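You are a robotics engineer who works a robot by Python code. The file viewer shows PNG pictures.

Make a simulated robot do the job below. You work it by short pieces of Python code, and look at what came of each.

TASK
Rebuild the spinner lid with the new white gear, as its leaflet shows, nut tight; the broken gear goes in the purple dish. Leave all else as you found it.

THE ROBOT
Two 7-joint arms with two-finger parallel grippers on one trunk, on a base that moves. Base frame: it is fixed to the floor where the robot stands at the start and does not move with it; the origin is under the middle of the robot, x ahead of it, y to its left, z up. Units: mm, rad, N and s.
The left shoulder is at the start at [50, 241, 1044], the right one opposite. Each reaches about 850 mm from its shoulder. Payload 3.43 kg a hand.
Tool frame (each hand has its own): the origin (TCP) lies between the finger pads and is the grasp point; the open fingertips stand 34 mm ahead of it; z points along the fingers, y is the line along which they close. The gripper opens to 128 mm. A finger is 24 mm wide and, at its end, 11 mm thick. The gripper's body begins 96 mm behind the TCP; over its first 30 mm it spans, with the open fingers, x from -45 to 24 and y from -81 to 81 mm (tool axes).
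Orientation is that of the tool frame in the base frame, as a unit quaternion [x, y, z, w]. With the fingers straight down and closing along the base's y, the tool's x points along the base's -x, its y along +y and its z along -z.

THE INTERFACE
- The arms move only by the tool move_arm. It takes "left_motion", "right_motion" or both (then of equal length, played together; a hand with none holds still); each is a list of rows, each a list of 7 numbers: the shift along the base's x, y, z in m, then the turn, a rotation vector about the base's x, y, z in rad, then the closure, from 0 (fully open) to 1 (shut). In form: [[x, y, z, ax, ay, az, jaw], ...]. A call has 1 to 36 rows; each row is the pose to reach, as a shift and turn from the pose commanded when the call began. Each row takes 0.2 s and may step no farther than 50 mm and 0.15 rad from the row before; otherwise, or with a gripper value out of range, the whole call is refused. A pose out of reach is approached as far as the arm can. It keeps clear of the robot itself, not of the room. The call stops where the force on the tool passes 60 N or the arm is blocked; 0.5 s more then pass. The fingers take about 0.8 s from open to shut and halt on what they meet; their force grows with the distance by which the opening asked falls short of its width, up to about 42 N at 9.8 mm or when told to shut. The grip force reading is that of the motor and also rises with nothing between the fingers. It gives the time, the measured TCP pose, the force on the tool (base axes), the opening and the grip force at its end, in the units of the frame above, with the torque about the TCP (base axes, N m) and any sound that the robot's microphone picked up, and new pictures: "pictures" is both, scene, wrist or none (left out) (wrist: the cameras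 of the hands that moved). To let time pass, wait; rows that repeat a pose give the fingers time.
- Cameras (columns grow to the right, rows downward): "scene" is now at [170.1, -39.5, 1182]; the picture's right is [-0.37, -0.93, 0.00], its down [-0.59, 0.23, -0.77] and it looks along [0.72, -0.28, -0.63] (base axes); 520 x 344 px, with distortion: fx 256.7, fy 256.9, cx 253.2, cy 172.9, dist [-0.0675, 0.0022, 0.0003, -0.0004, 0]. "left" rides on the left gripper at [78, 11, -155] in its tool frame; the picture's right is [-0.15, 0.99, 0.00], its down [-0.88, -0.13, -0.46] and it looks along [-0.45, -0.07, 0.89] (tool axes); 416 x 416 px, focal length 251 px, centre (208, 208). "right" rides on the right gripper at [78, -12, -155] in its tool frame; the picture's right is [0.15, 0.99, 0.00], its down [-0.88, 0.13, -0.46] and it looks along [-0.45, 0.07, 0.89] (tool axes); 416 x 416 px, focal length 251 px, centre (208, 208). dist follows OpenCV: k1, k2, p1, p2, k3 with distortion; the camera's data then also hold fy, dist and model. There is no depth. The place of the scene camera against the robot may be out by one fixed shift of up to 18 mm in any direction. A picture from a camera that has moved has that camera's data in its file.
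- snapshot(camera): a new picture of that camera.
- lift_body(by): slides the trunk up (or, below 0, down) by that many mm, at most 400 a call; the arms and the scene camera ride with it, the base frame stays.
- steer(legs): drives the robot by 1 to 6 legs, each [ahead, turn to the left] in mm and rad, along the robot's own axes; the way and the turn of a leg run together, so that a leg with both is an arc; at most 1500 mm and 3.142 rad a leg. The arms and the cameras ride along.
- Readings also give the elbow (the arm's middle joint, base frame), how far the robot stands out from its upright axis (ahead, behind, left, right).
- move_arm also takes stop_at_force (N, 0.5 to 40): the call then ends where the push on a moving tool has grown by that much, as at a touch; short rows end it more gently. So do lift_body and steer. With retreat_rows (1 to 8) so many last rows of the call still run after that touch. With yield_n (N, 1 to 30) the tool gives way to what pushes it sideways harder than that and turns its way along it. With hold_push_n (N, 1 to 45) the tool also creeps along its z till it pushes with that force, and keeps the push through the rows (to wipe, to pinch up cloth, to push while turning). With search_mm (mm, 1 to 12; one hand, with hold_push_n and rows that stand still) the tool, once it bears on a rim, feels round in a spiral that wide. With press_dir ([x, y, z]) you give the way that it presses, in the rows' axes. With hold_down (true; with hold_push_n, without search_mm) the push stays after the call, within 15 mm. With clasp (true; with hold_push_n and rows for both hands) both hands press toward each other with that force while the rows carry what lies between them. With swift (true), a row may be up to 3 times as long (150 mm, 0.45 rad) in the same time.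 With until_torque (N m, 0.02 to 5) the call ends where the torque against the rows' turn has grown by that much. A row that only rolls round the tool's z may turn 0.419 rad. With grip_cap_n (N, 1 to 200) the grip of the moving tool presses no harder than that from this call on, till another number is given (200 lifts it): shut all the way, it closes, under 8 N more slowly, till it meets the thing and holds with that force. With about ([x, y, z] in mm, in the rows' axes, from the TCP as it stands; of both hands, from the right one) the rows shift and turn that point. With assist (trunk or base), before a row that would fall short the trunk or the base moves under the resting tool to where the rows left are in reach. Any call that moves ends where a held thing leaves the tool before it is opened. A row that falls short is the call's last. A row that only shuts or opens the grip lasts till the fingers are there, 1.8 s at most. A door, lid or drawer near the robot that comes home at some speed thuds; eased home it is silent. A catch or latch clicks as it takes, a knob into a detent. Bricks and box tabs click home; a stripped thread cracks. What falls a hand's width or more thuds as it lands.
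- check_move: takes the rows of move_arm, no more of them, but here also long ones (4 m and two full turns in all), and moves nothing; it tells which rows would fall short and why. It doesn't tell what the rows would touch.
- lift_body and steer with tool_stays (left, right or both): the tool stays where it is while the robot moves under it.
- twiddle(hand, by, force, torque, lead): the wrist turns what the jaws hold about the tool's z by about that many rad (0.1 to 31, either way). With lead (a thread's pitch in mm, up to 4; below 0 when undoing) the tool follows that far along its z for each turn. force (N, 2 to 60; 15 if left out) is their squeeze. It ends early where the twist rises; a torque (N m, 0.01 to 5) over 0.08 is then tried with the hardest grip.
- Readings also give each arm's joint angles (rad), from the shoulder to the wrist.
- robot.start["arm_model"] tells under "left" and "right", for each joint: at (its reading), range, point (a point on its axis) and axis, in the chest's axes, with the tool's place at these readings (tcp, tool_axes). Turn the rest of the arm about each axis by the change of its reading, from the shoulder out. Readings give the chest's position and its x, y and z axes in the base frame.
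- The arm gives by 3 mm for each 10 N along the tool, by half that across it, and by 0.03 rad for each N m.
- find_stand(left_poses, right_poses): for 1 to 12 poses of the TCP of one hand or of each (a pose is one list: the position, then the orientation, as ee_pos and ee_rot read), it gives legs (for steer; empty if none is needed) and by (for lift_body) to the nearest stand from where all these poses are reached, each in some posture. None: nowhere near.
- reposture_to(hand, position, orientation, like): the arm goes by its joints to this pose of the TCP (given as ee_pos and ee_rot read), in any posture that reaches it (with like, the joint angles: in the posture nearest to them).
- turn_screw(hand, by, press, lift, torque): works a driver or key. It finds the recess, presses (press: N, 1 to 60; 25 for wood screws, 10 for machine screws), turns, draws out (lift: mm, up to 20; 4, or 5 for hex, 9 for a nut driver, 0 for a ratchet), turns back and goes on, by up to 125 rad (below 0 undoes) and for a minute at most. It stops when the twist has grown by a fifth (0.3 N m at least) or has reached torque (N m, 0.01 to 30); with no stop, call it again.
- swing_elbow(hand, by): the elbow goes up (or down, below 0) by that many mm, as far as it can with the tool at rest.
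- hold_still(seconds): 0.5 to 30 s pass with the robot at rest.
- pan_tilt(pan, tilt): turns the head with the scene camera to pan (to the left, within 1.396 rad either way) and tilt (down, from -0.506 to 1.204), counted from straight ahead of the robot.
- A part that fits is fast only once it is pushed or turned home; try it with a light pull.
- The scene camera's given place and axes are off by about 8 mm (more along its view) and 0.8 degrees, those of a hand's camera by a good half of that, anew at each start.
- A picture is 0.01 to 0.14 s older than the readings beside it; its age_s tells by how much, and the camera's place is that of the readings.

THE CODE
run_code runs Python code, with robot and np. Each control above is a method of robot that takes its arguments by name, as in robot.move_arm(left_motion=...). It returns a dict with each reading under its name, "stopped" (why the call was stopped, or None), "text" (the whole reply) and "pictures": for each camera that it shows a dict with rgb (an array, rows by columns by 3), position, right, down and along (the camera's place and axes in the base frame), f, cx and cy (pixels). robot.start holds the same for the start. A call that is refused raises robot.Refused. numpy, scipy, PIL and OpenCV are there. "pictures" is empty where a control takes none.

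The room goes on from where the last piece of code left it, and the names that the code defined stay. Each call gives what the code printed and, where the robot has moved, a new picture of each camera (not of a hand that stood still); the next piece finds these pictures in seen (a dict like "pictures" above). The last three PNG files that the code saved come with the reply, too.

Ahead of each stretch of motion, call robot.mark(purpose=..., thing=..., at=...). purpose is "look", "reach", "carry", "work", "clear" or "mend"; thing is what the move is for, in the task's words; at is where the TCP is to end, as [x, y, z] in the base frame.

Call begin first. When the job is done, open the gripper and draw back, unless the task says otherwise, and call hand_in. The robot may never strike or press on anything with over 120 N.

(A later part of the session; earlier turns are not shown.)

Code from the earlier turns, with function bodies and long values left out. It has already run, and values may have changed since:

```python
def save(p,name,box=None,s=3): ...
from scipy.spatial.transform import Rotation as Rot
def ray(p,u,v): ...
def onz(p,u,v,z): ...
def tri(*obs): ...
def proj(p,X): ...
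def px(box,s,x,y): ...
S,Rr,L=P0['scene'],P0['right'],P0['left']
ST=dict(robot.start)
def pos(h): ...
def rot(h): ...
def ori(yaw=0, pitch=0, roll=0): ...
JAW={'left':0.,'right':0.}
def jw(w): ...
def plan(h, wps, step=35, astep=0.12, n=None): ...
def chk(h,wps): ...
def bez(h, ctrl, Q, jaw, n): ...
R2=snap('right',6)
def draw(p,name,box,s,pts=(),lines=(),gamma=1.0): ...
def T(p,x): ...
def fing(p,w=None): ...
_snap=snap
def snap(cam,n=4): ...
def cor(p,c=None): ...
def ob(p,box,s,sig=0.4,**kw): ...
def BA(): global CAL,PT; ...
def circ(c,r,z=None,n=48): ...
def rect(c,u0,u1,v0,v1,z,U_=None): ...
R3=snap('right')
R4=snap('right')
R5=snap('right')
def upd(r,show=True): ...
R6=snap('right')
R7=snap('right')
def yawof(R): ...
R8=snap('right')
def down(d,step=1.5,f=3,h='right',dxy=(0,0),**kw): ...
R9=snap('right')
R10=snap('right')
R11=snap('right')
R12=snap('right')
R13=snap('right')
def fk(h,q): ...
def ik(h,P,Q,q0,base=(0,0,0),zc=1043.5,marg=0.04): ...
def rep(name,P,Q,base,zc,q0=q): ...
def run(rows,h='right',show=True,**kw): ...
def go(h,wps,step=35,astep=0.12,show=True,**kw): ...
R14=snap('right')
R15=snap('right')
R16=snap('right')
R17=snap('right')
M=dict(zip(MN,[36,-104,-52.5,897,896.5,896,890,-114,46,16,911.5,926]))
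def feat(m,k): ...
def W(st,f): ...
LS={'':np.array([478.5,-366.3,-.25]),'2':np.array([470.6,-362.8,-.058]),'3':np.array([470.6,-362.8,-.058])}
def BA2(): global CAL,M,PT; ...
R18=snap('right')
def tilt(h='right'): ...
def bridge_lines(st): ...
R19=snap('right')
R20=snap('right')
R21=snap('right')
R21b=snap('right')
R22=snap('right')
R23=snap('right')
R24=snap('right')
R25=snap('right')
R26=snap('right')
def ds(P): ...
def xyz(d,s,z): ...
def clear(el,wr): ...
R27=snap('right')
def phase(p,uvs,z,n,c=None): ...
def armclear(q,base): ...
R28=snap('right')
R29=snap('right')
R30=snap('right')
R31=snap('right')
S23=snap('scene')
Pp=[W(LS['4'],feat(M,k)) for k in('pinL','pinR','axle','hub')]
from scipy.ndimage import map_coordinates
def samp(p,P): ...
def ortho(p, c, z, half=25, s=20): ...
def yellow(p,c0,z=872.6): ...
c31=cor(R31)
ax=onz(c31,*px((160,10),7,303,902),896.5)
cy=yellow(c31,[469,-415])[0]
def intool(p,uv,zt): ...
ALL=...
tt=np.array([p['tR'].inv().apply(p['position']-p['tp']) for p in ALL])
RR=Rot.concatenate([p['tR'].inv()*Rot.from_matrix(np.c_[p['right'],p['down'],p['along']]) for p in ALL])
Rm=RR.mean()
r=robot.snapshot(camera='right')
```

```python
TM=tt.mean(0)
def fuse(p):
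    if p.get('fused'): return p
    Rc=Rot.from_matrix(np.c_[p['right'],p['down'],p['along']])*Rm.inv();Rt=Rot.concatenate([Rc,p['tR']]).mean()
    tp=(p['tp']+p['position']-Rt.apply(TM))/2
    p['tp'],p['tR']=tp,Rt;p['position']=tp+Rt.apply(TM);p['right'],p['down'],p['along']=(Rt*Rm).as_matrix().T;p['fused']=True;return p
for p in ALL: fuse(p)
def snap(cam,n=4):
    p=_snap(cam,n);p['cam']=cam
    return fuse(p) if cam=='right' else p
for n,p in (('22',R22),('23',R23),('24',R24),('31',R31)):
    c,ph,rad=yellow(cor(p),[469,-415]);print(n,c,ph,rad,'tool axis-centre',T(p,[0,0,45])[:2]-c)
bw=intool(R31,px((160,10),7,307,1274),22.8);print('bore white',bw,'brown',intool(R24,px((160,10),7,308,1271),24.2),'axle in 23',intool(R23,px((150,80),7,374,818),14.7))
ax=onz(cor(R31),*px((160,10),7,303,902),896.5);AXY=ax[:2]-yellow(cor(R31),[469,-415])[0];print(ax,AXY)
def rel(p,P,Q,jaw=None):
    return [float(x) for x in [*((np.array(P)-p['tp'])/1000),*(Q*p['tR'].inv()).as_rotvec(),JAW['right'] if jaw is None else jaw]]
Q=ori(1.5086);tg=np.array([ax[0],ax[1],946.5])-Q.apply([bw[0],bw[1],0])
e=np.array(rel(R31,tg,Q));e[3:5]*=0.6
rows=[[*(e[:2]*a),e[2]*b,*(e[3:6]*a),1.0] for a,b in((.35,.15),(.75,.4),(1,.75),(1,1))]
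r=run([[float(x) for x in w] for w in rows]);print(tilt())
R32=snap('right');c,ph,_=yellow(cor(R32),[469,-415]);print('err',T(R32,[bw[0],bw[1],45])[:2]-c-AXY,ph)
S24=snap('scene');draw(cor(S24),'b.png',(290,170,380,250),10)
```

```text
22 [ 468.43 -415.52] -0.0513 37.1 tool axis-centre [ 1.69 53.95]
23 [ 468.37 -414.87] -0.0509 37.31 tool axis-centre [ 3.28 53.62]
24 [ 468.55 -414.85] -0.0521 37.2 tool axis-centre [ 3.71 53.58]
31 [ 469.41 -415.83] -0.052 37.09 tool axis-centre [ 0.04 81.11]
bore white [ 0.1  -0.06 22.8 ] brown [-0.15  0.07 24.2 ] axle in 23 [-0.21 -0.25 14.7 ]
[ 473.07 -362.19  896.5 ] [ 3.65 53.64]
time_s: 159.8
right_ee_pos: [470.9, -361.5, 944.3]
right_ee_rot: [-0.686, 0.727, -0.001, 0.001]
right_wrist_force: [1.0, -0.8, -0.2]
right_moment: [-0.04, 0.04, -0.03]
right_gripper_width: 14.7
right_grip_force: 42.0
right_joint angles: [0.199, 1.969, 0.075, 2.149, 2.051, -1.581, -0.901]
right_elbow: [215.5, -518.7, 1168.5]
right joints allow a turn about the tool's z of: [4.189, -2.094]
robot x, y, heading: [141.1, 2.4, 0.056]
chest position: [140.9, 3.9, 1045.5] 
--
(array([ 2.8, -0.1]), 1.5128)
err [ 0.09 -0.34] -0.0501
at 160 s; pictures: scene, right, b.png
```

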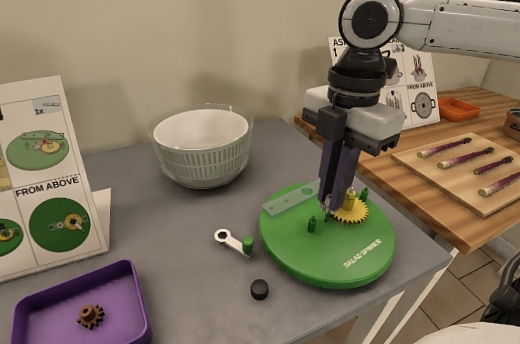

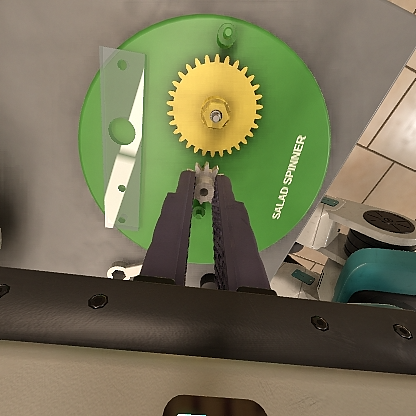

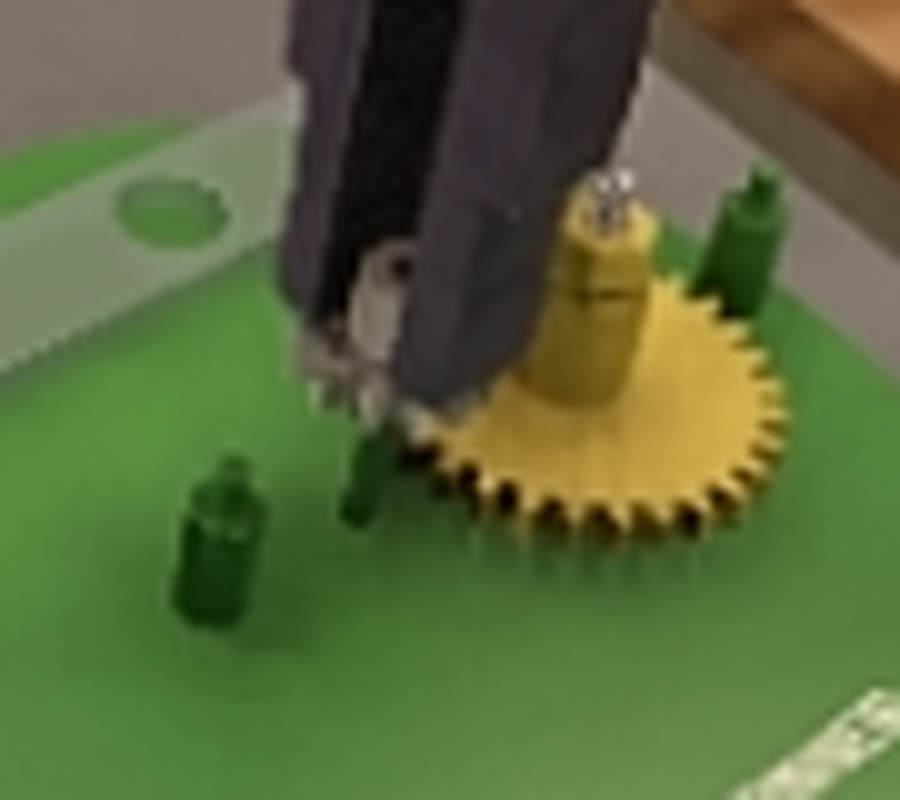

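```python
zs=list(np.arange(1.2,8,1.2))+list(np.arange(10,25,3))+list(np.arange(24,39.5,1.5))
r=run([[0,0.0002,-float(z)/1000,0,0,0,1.0] for z in zs],stop_at_force=4)
R33=snap('right');S25=snap('scene');print(R33['tp'])
draw(cor(R33),'a.png',(150,80,270,220),7);draw(cor(S25),'b.png',(290,170,380,250),10)
```

```text
time_s: 164.9
right_ee_pos: [472.6, -362.0, 911.2]
right_ee_rot: [-0.686, 0.727, -0.001, 0.001]
right_wrist_force: [-0.3, -1.2, 0.6]
right_moment: [0.0, 0.04, 0.0]
right_gripper_width: 14.7
right_grip_force: 42.1
right_joint angles: [0.197, 1.915, -0.005, 2.201, 1.958, -1.527, -0.869]
right_elbow: [219.3, -526.3, 1152.3]
right joints allow a turn about the tool's z of: [4.189, -2.094]
robot x, y, heading: [141.1, 2.4, 0.056]
chest position: [140.9, 4.0, 1045.5]
stopped in row 22 (right hand): the force on the tool changed by as much as was asked; the commanded pose now lies on the row's line, as far along as the tool got 
--
[ 472.41 -361.23  911.17]
at 165 s; pictures: scene, right, a.png, b.png
```

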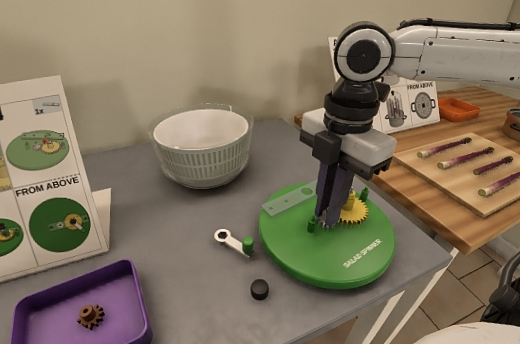

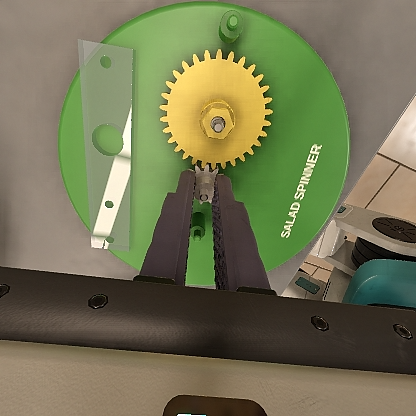

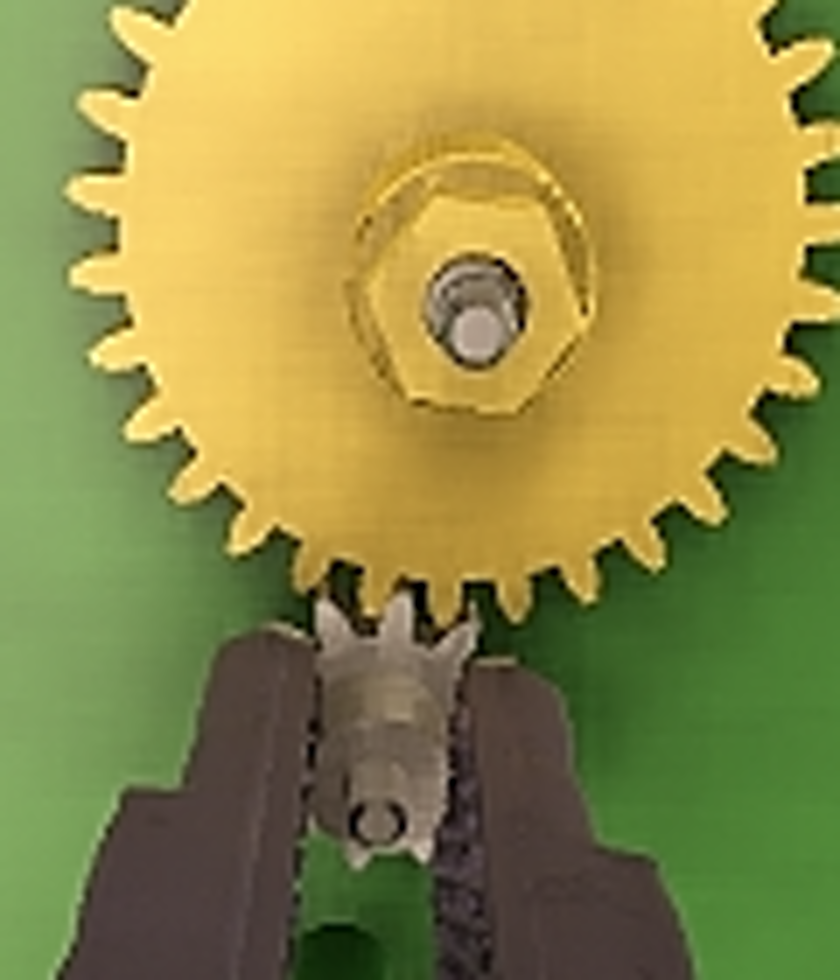

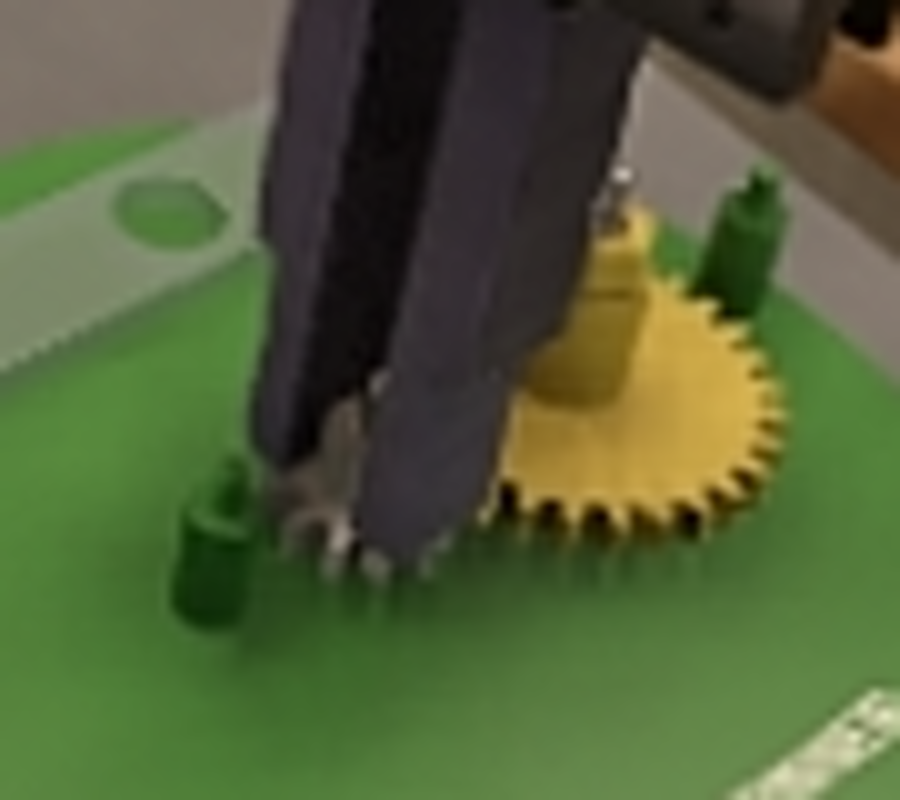

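```python
robot.mark(purpose='clear',thing='white gear',at=[472,-362,945])
r=go('right',[(None,None,jw(40))],show=False)
R34=snap('right')
BS=np.array([*(W(LS['4'],(29,76,0))[:2]+[2.2,-.3]),LS['4'][2]])
def blines(st,z): return [W(st,[(M['b0'],-17,z),(M['b1'],-17,z),(M['b1'],17,z),(M['b0'],17,z),(M['b0'],-17,z)]),circ(W(st,(M['uH'],0,z)),11.5),circ(W(st,(M['uR'],0,z)),3.5),circ(W(st,(M['uL'],0,z)),3.5),circ(W(st,(0,0,z)),3.5)]
draw(cor(R34),'a.png',(65,25,165,260),6,lines=blines(BS,872.8));draw(cor(R34),'b.png',(160,0,280,250),6)
```

```text
at 165 s; pictures: scene, right, a.png, b.png
```

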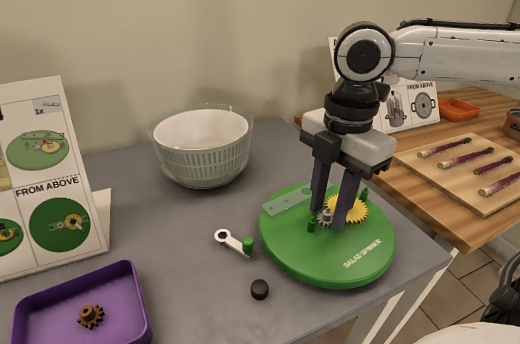

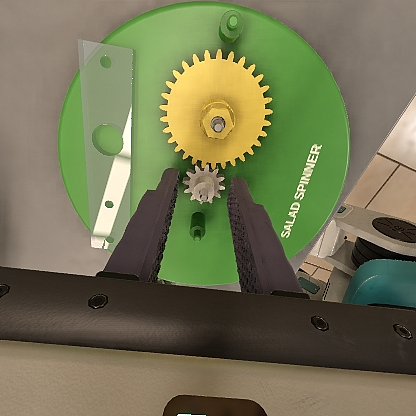

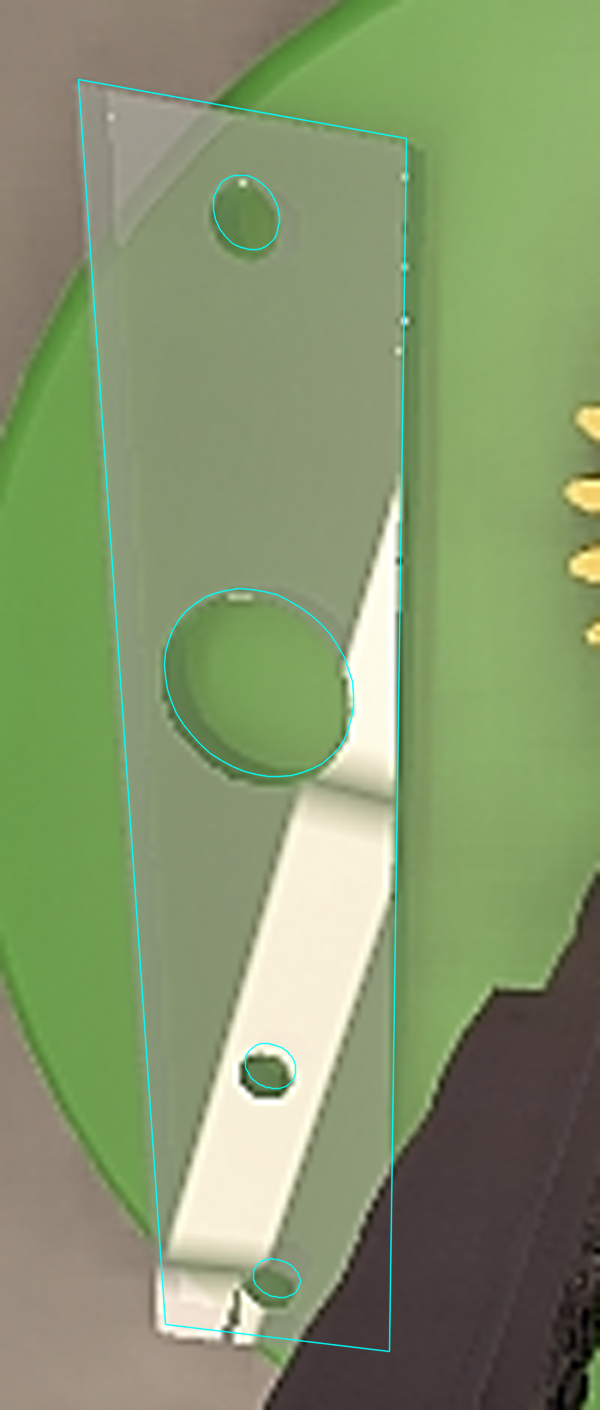

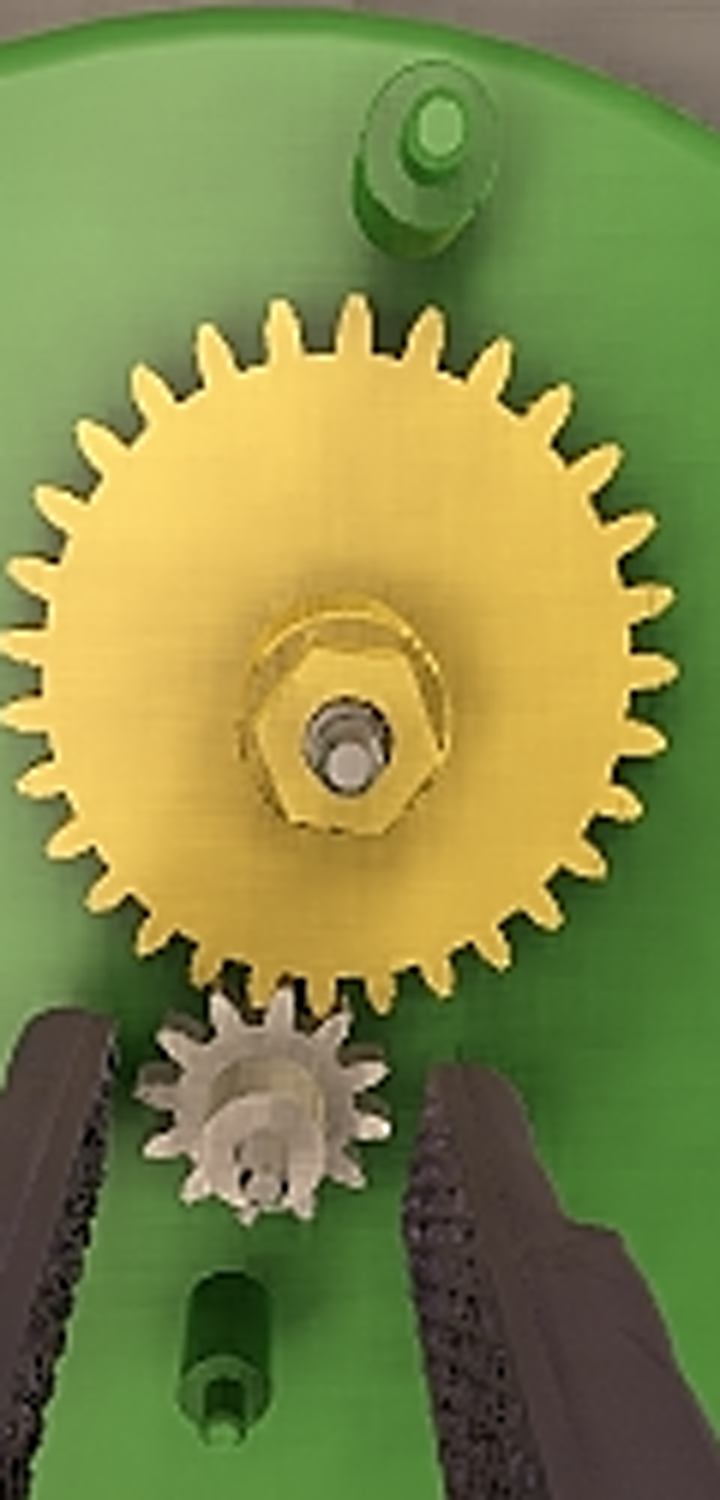

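```python
c34=cor(R34)
pR=onz(c34,*px((160,0),6,440,126),897);pL=onz(c34,*px((160,0),6,222,1431),897);aX=onz(c34,*px((160,0),6,263,1186),896.5)
LS5=np.array([aX[0],aX[1],-np.arctan2(*(pL-pR)[:2])]);print(pR,pL,aX,LS5[2],np.linalg.norm(pL-pR),yellow(c34,[469,-415]))
g=W(BS,(-30.3,0,900.5))+[0.2,0,0];print(g)
robot.mark(purpose='reach',thing='bridge',at=g.tolist())
ST['right_ee_pos']=R34['tp'].tolist();p=pos('right')
r=go('right',[(p+[0,0,20],None,None),(p+[14,0,36],None,jw(44)),(g+[-14,0,40],None,jw(48)),(g+[0,0,20],None,None),(g+[0,0,6],None,None),(g,None,None)]);print(tilt())
R35=snap('right');print(R35['tp']-g)
im=np.concatenate([R35['rgb'][50:285,140:280],R21b['rgb'][50:285,140:280]],1);save(im,'a.png',s=5)
```

```text
[ 465.5  -466.08  897.  ] [ 474.74 -324.53  897.  ] [ 472.36 -360.42  896.5 ] -0.06517801623152222 141.84997423076447 (array([ 468.73, -414.68]), np.float64(-0.0504), np.float64(37.3))
[ 548.27 -367.71  900.5 ]
time_s: 167.2
right_ee_pos: [549.0, -367.2, 900.7]
right_ee_rot: [-0.686, 0.727, 0.001, -0.001]
right_wrist_force: [0.3, -0.2, -0.2]
right_moment: [0.0, 0.0, -0.02]
right_gripper_width: 48.6
right_grip_force: 0.1
right_joint angles: [-0.295, 2.093, 0.279, 1.927, 2.026, -1.358, -1.0]
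right_elbow: [282.4, -495.4, 1190.7]
right joints allow a turn about the tool's z of: [4.189, -2.094]
robot x, y, heading: [141.1, 2.4, 0.056]
chest position: [140.9, 4.0, 1045.5] 
--
(array([-2.8,  0.1]), 1.5128)
[0.97 0.44 0.2 ]
at 167 s; pictures: scene, right, a.png
```

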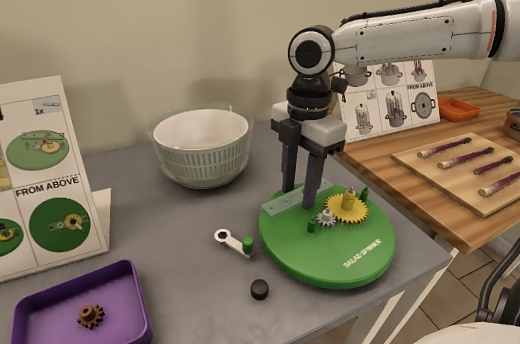

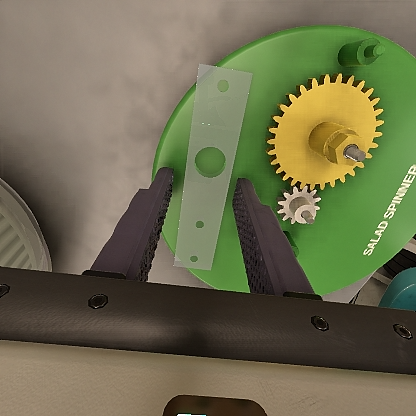

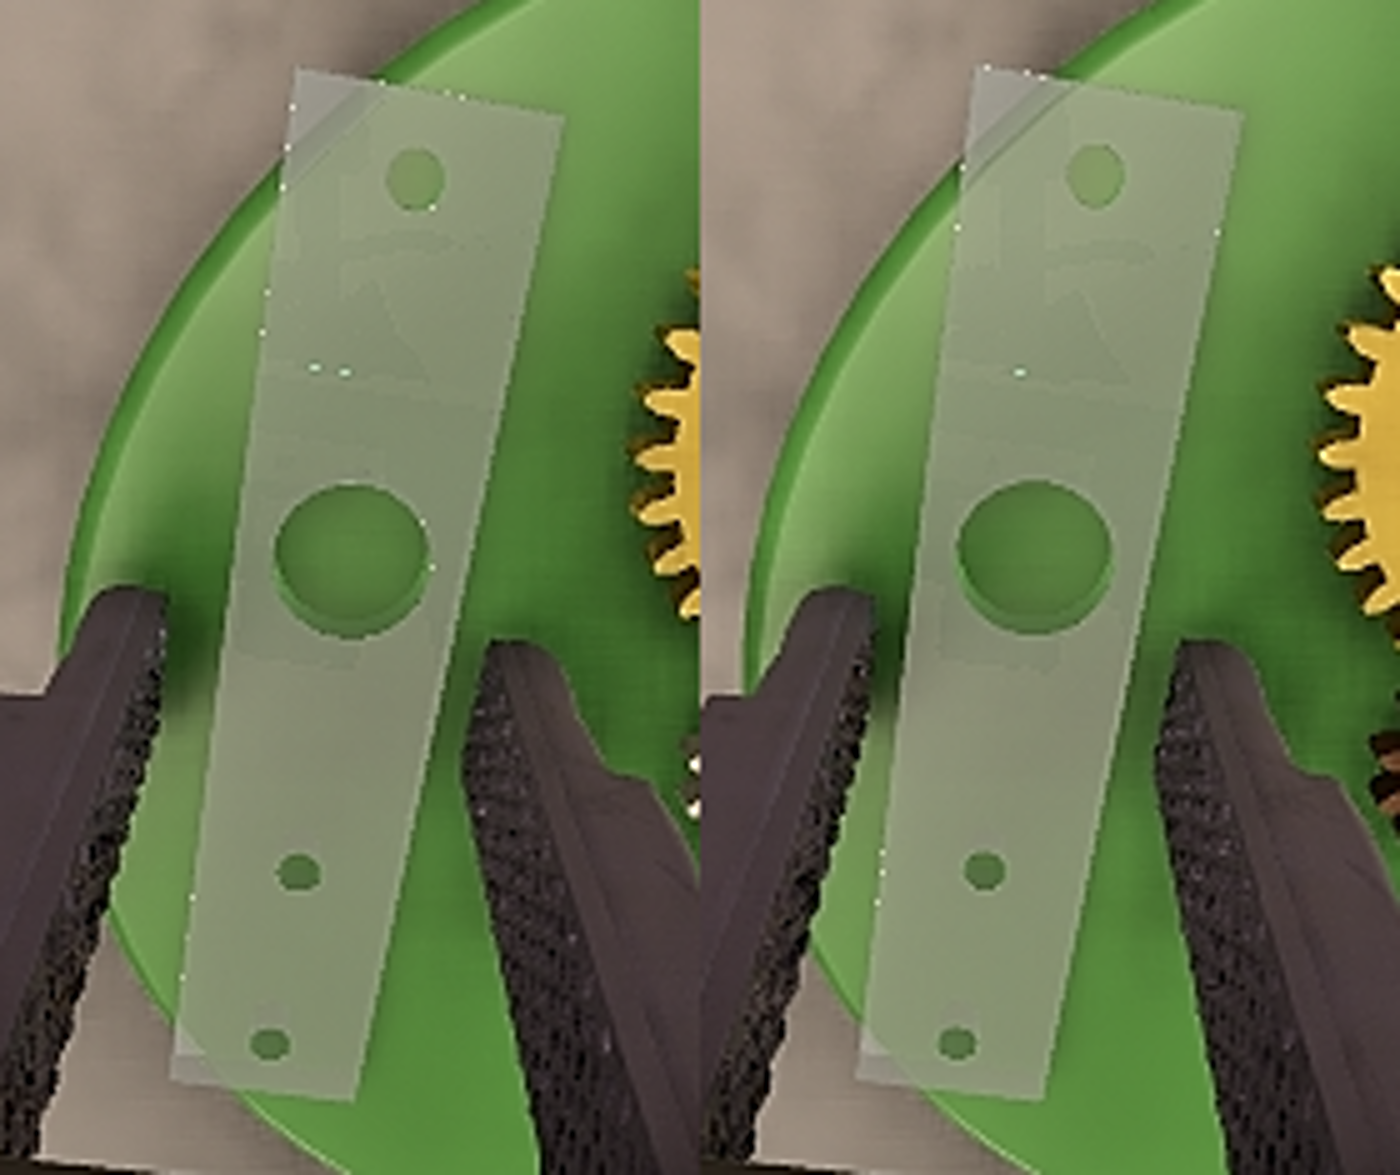

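```python
g=W(LS5,(-31.2,0,961.));print(g)
robot.mark(purpose='carry',thing='bridge',at=[g[0],g[1],924.5])
r=run([[-0.0014,0,0,0,-0.001,-0.002,jw(42)],[-0.0014,0,0,0,-0.001,-0.002,1.0]]);print(tilt())
R36=snap('right');ST['right_ee_pos']=R36['tp'].tolist();p=pos('right')
r=go('right',[(p+[0,0,12],None,None),(p+[-6,-2,45],None,None),(p+[-28,-9,66],None,None),(g+[14,4,7],None,None),(g+[0,0,4],None,None),(g,None,None)],step=40);print(tilt())
R37=snap('right')
for n,p in (('19',R19),('20',R20),('37',R37)): print(n,p['tp'],p['tR'].apply([0,0,1])[:2]*1000,yawof(p['tR']))
im=np.concatenate([R37['rgb'][50:285,150:270],R20['rgb'][50:285,150:270]],1);save(im,'a.png',s=6)
```

```text
[ 470.33 -391.55  961.  ]
time_s: 168.2
right_ee_pos: [548.0, -367.9, 900.2]
right_ee_rot: [-0.683, 0.73, 0.0, -0.001]
right_wrist_force: [-0.2, -0.9, 1.8]
right_moment: [-0.02, -0.02, 0.01]
right_gripper_width: 33.2
right_grip_force: 42.2
right_joint angles: [-0.284, 2.086, 0.274, 1.934, 2.023, -1.36, -0.991]
right_elbow: [282.1, -499.7, 1192.0]
right joints allow a turn about the tool's z of: [4.189, -2.094]
robot x, y, heading: [141.1, 2.4, 0.056]
chest position: [140.8, 4.1, 1045.6] 
--
(array([-1.5, -1.4]), 1.5043)
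time_s: 169.8
right_ee_pos: [470.6, -391.2, 960.7]
right_ee_rot: [-0.682, 0.731, 0.0, -0.001]
right_wrist_force: [0.5, 0.0, 0.3]
right_moment: [0.02, 0.0, -0.04]
right_gripper_width: 33.2
right_grip_force: 41.8
right_joint angles: [0.325, 1.902, 0.01, 2.079, 2.019, -1.71, -0.962]
right_elbow: [205.8, -528.4, 1145.9]
right joints allow a turn about the tool's z of: [4.363, -2.094]
robot x, y, heading: [141.2, 2.4, 0.056]
chest position: [141.0, 3.9, 1045.2] 
--
(array([-1.5, -1.4]), 1.5015)
19 [ 467.88 -392.47  924.12] [-3.6  -3.26] 1.5098115003187942
20 [ 467.59 -392.4   962.73] [-3.27 -4.2 ] 1.510317409711484
37 [ 469.93 -390.65  961.01] [-2.08 -0.76] 1.501514391969075
at 170 s; pictures: scene, right, a.png
```

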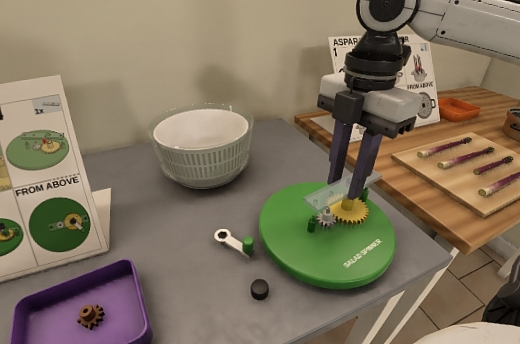

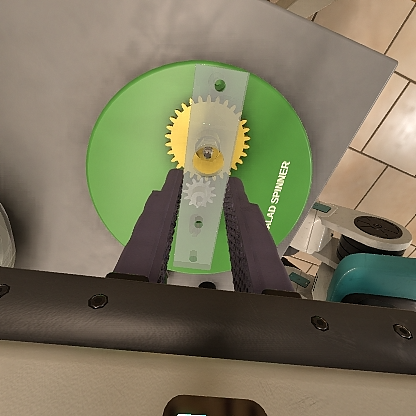

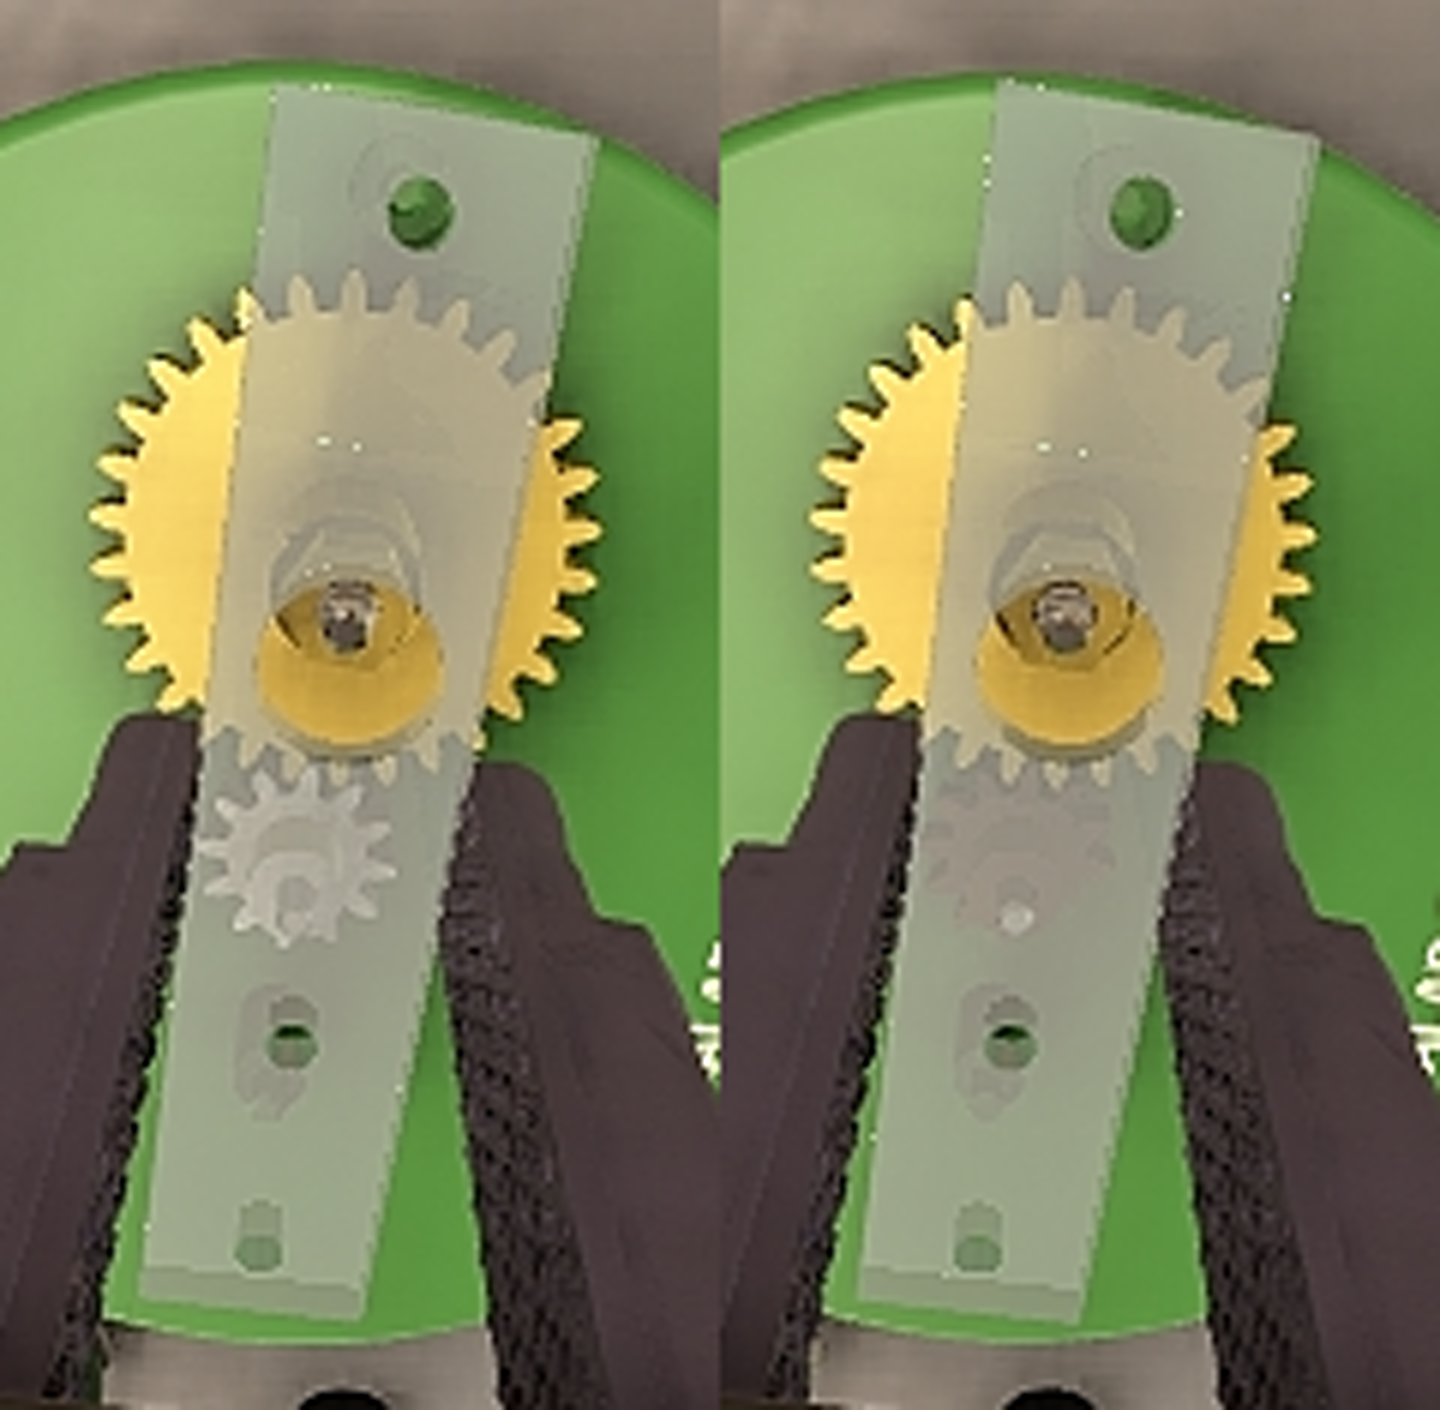

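```python
def hz(p,uv,z):
    P=onz(cor(p),*uv,z)-T(p,[0,0,31]);return Rot.from_euler('z',-yawof(p['tR'])).apply(P)[:2]
b=(150,50)
for n,z,a,c in (('postR',888,(397,188),(404,194)),('stud',920,(344,631),(345,635)),('axle',896.5,(293,915),(297,917)),('pinL',897,(265,1103),(268,1105))):
    print(n,hz(R37,px(b,6,*a),z),hz(R20,px(b,6,*c),z))
for n,a in (('hR',(421,213)),('hA',(292,1047)),('hL',(258,1254))): print(n,intool(R37,px(b,6,*a),27.5)*[-1,1,1])
```

```text
postR [-74.78  -1.38] [-74.36  -0.21]
stud [-23.43  -0.86] [-22.47  -0.56]
axle [29.8  -0.92] [30.73 -0.13]
pinL [65.6  -0.86] [66.79 -0.2 ]
hR [-73.19  -0.15  27.5 ]
hA [31.8   0.17 27.5 ]
hL [68.41 -0.01 27.5 ]
at 170 s; pictures: none, as the robot has not moved
```

```python
r=run([[0.00077,-0.0012,-z/1000,0,0,0.0035,1.0] for z in (4,9,13,17,20,23.5)],stop_at_force=4);print(tilt())
R38=snap('right');print(R38['tp'])
im=np.concatenate([R38['rgb'][50:285,150:270],R19['rgb'][50:285,150:270]],1);save(np.clip((im.astype(float)-70)*1.9,0,255),'a.png',s=6)
```

```text
time_s: 171.4
right_ee_pos: [469.8, -393.2, 937.2]
right_ee_rot: [-0.686, 0.728, 0.0, 0.0]
right_wrist_force: [0.3, -1.5, 0.2]
right_moment: [0.0, 0.01, 0.02]
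right_gripper_width: 33.2
right_grip_force: 41.9
right_joint angles: [0.374, 1.859, -0.086, 2.11, 1.958, -1.682, -0.962]
right_elbow: [204.8, -531.3, 1131.3]
right joints allow a turn about the tool's z of: [4.363, -2.094]
robot x, y, heading: [141.1, 2.4, 0.056]
chest position: [140.9, 3.9, 1045.2] 
--
(array([0., 0.]), 1.5114)
[ 469.75 -393.12  937.02]
at 171 s; pictures: scene, right, a.png
```

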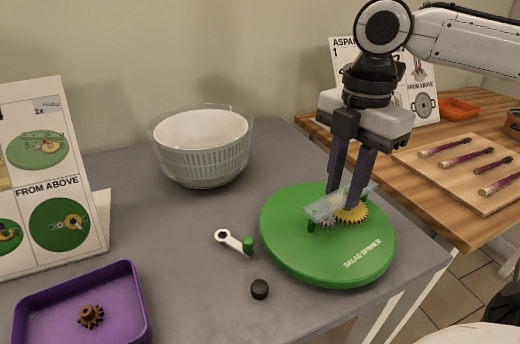

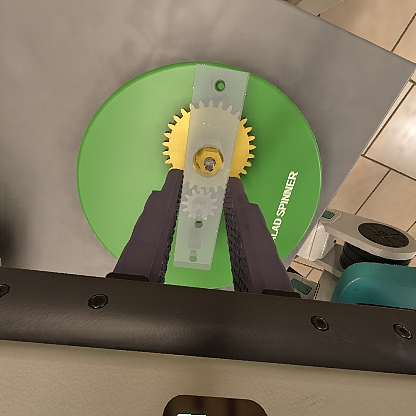

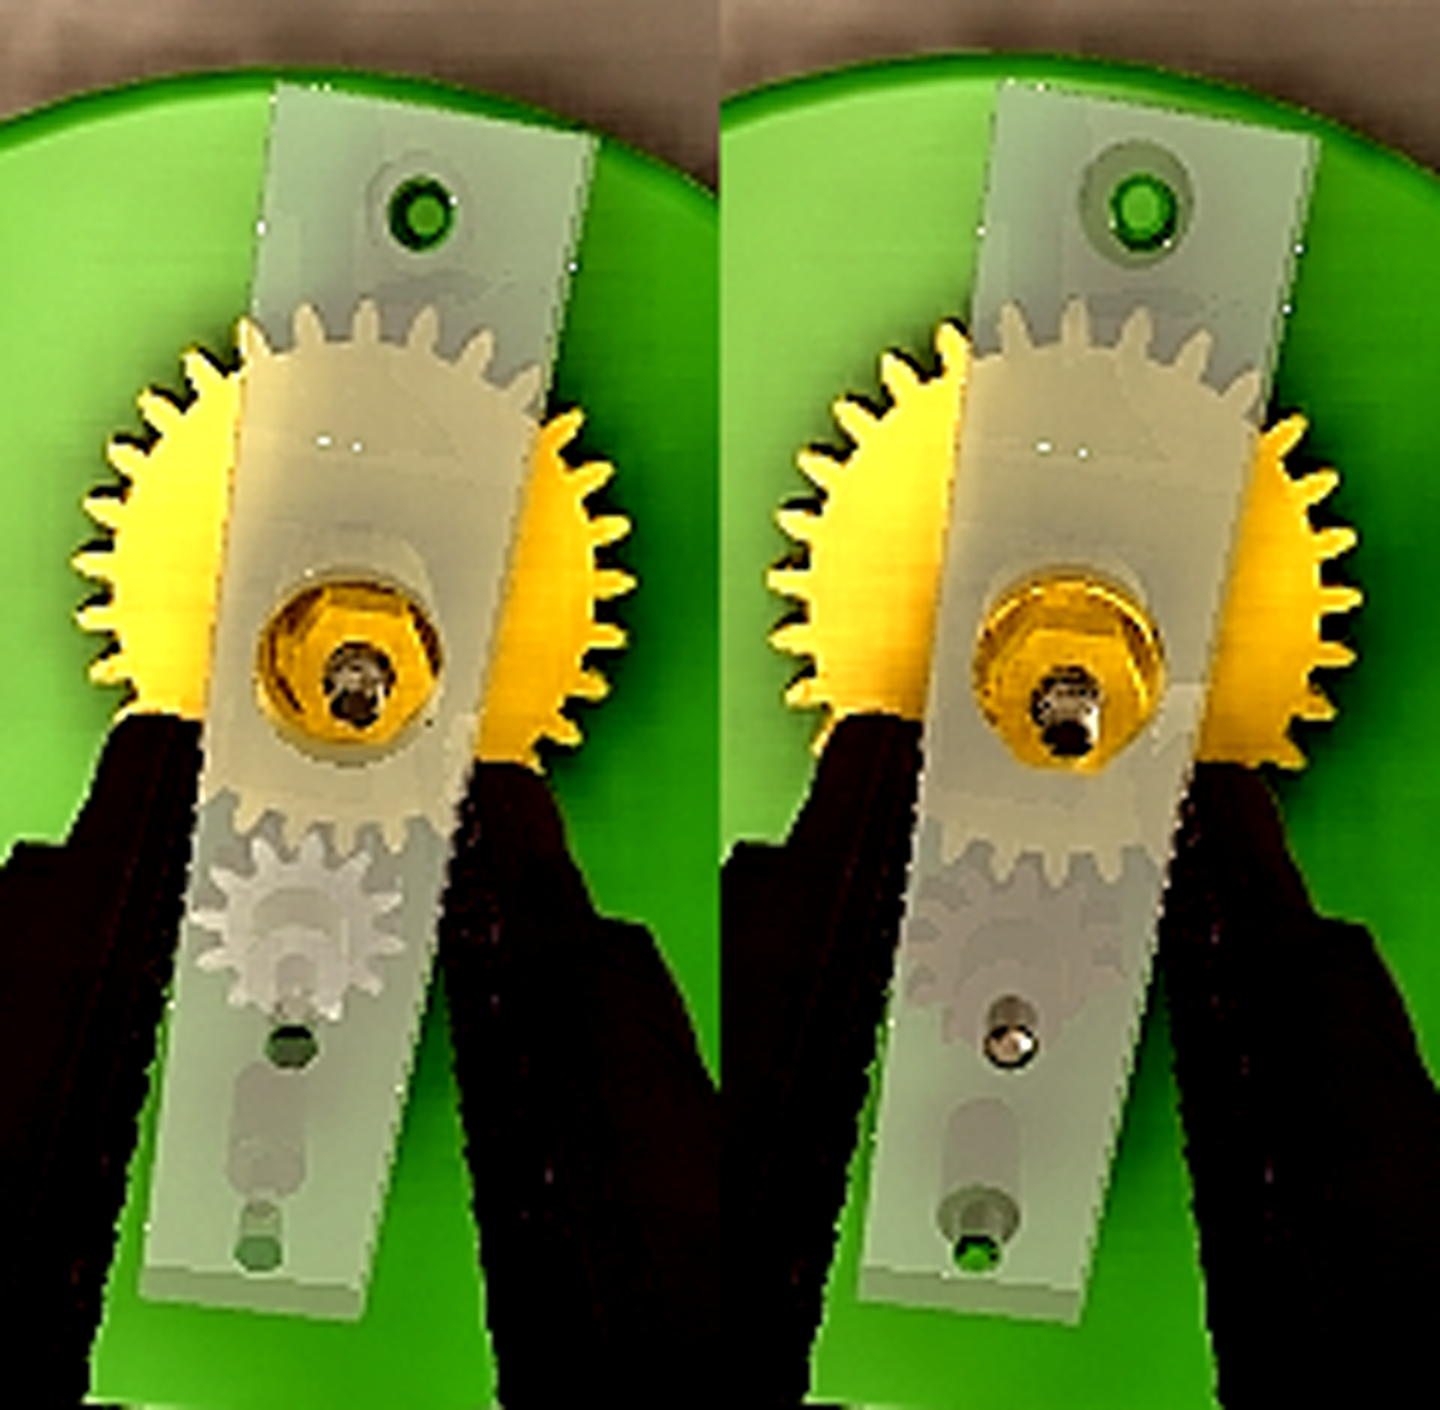

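```python
for n,z,a,c in (('pinR',897,(423,216),(422,209)),('stud',920,(354,708),(348,738)),('axle',896.5,(296,997),(290,1043)),('hub',909,(357,675),(347,702))):
    print(n,hz(R38,px(b,6,*a),z),hz(R19,px(b,6,*c),z))
print('postL',hz(R38,px(b,6,266,1168),888.5),hz(R19,px(b,6,259,1218),888.5))
```

```text
pinR [-72.68   0.79] [-73.57  -0.13]
stud [-21.24   0.55] [-21.94  -0.41]
axle [31.15  0.32] [31.22 -0.2 ]
hub [-21.84   0.94] [-22.39  -0.5 ]
postL [67.8   0.23] [67.82 -0.29]
at 171 s; pictures: none, as the robot has not moved
```

```python
r=run([[-0.0006,0.00035,-float(z)/1000,0,0,-0.002,1.0] for z in np.r_[0.5,1.2,np.arange(2.4,17.5,1.2)]],stop_at_force=5);print(tilt())
R39=snap('right');print(R39['tp']);S26=snap('scene')
im=np.concatenate([R39['rgb'][50:285,150:270],R19['rgb'][50:285,150:270]],1);save(im,'a.png',s=6);draw(cor(S26),'b.png',(290,160,400,250),8)
```

```text
time_s: 175.0
right_ee_pos: [469.7, -391.9, 923.2]
right_ee_rot: [-0.686, 0.728, 0.0, 0.0]
right_wrist_force: [0.1, -0.3, -0.1]
right_moment: [-0.01, 0.03, -0.02]
right_gripper_width: 33.2
right_grip_force: 41.5
right_joint angles: [0.396, 1.845, -0.141, 2.131, 1.929, -1.658, -0.953]
right_elbow: [206.6, -536.6, 1126.1]
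right joints allow a turn about the tool's z of: [4.363, -2.094]
robot x, y, heading: [141.1, 2.4, 0.056]
chest position: [140.9, 4.0, 1045.1]
stopped in row 15 (right hand): the force on the tool changed by as much as was asked; the commanded pose now lies on the row's line, as far along as the tool got 
--
(array([0., 0.]), 1.5114)
[ 470.32 -391.23  923.16]
at 175 s; pictures: scene, right, a.png, b.png
```

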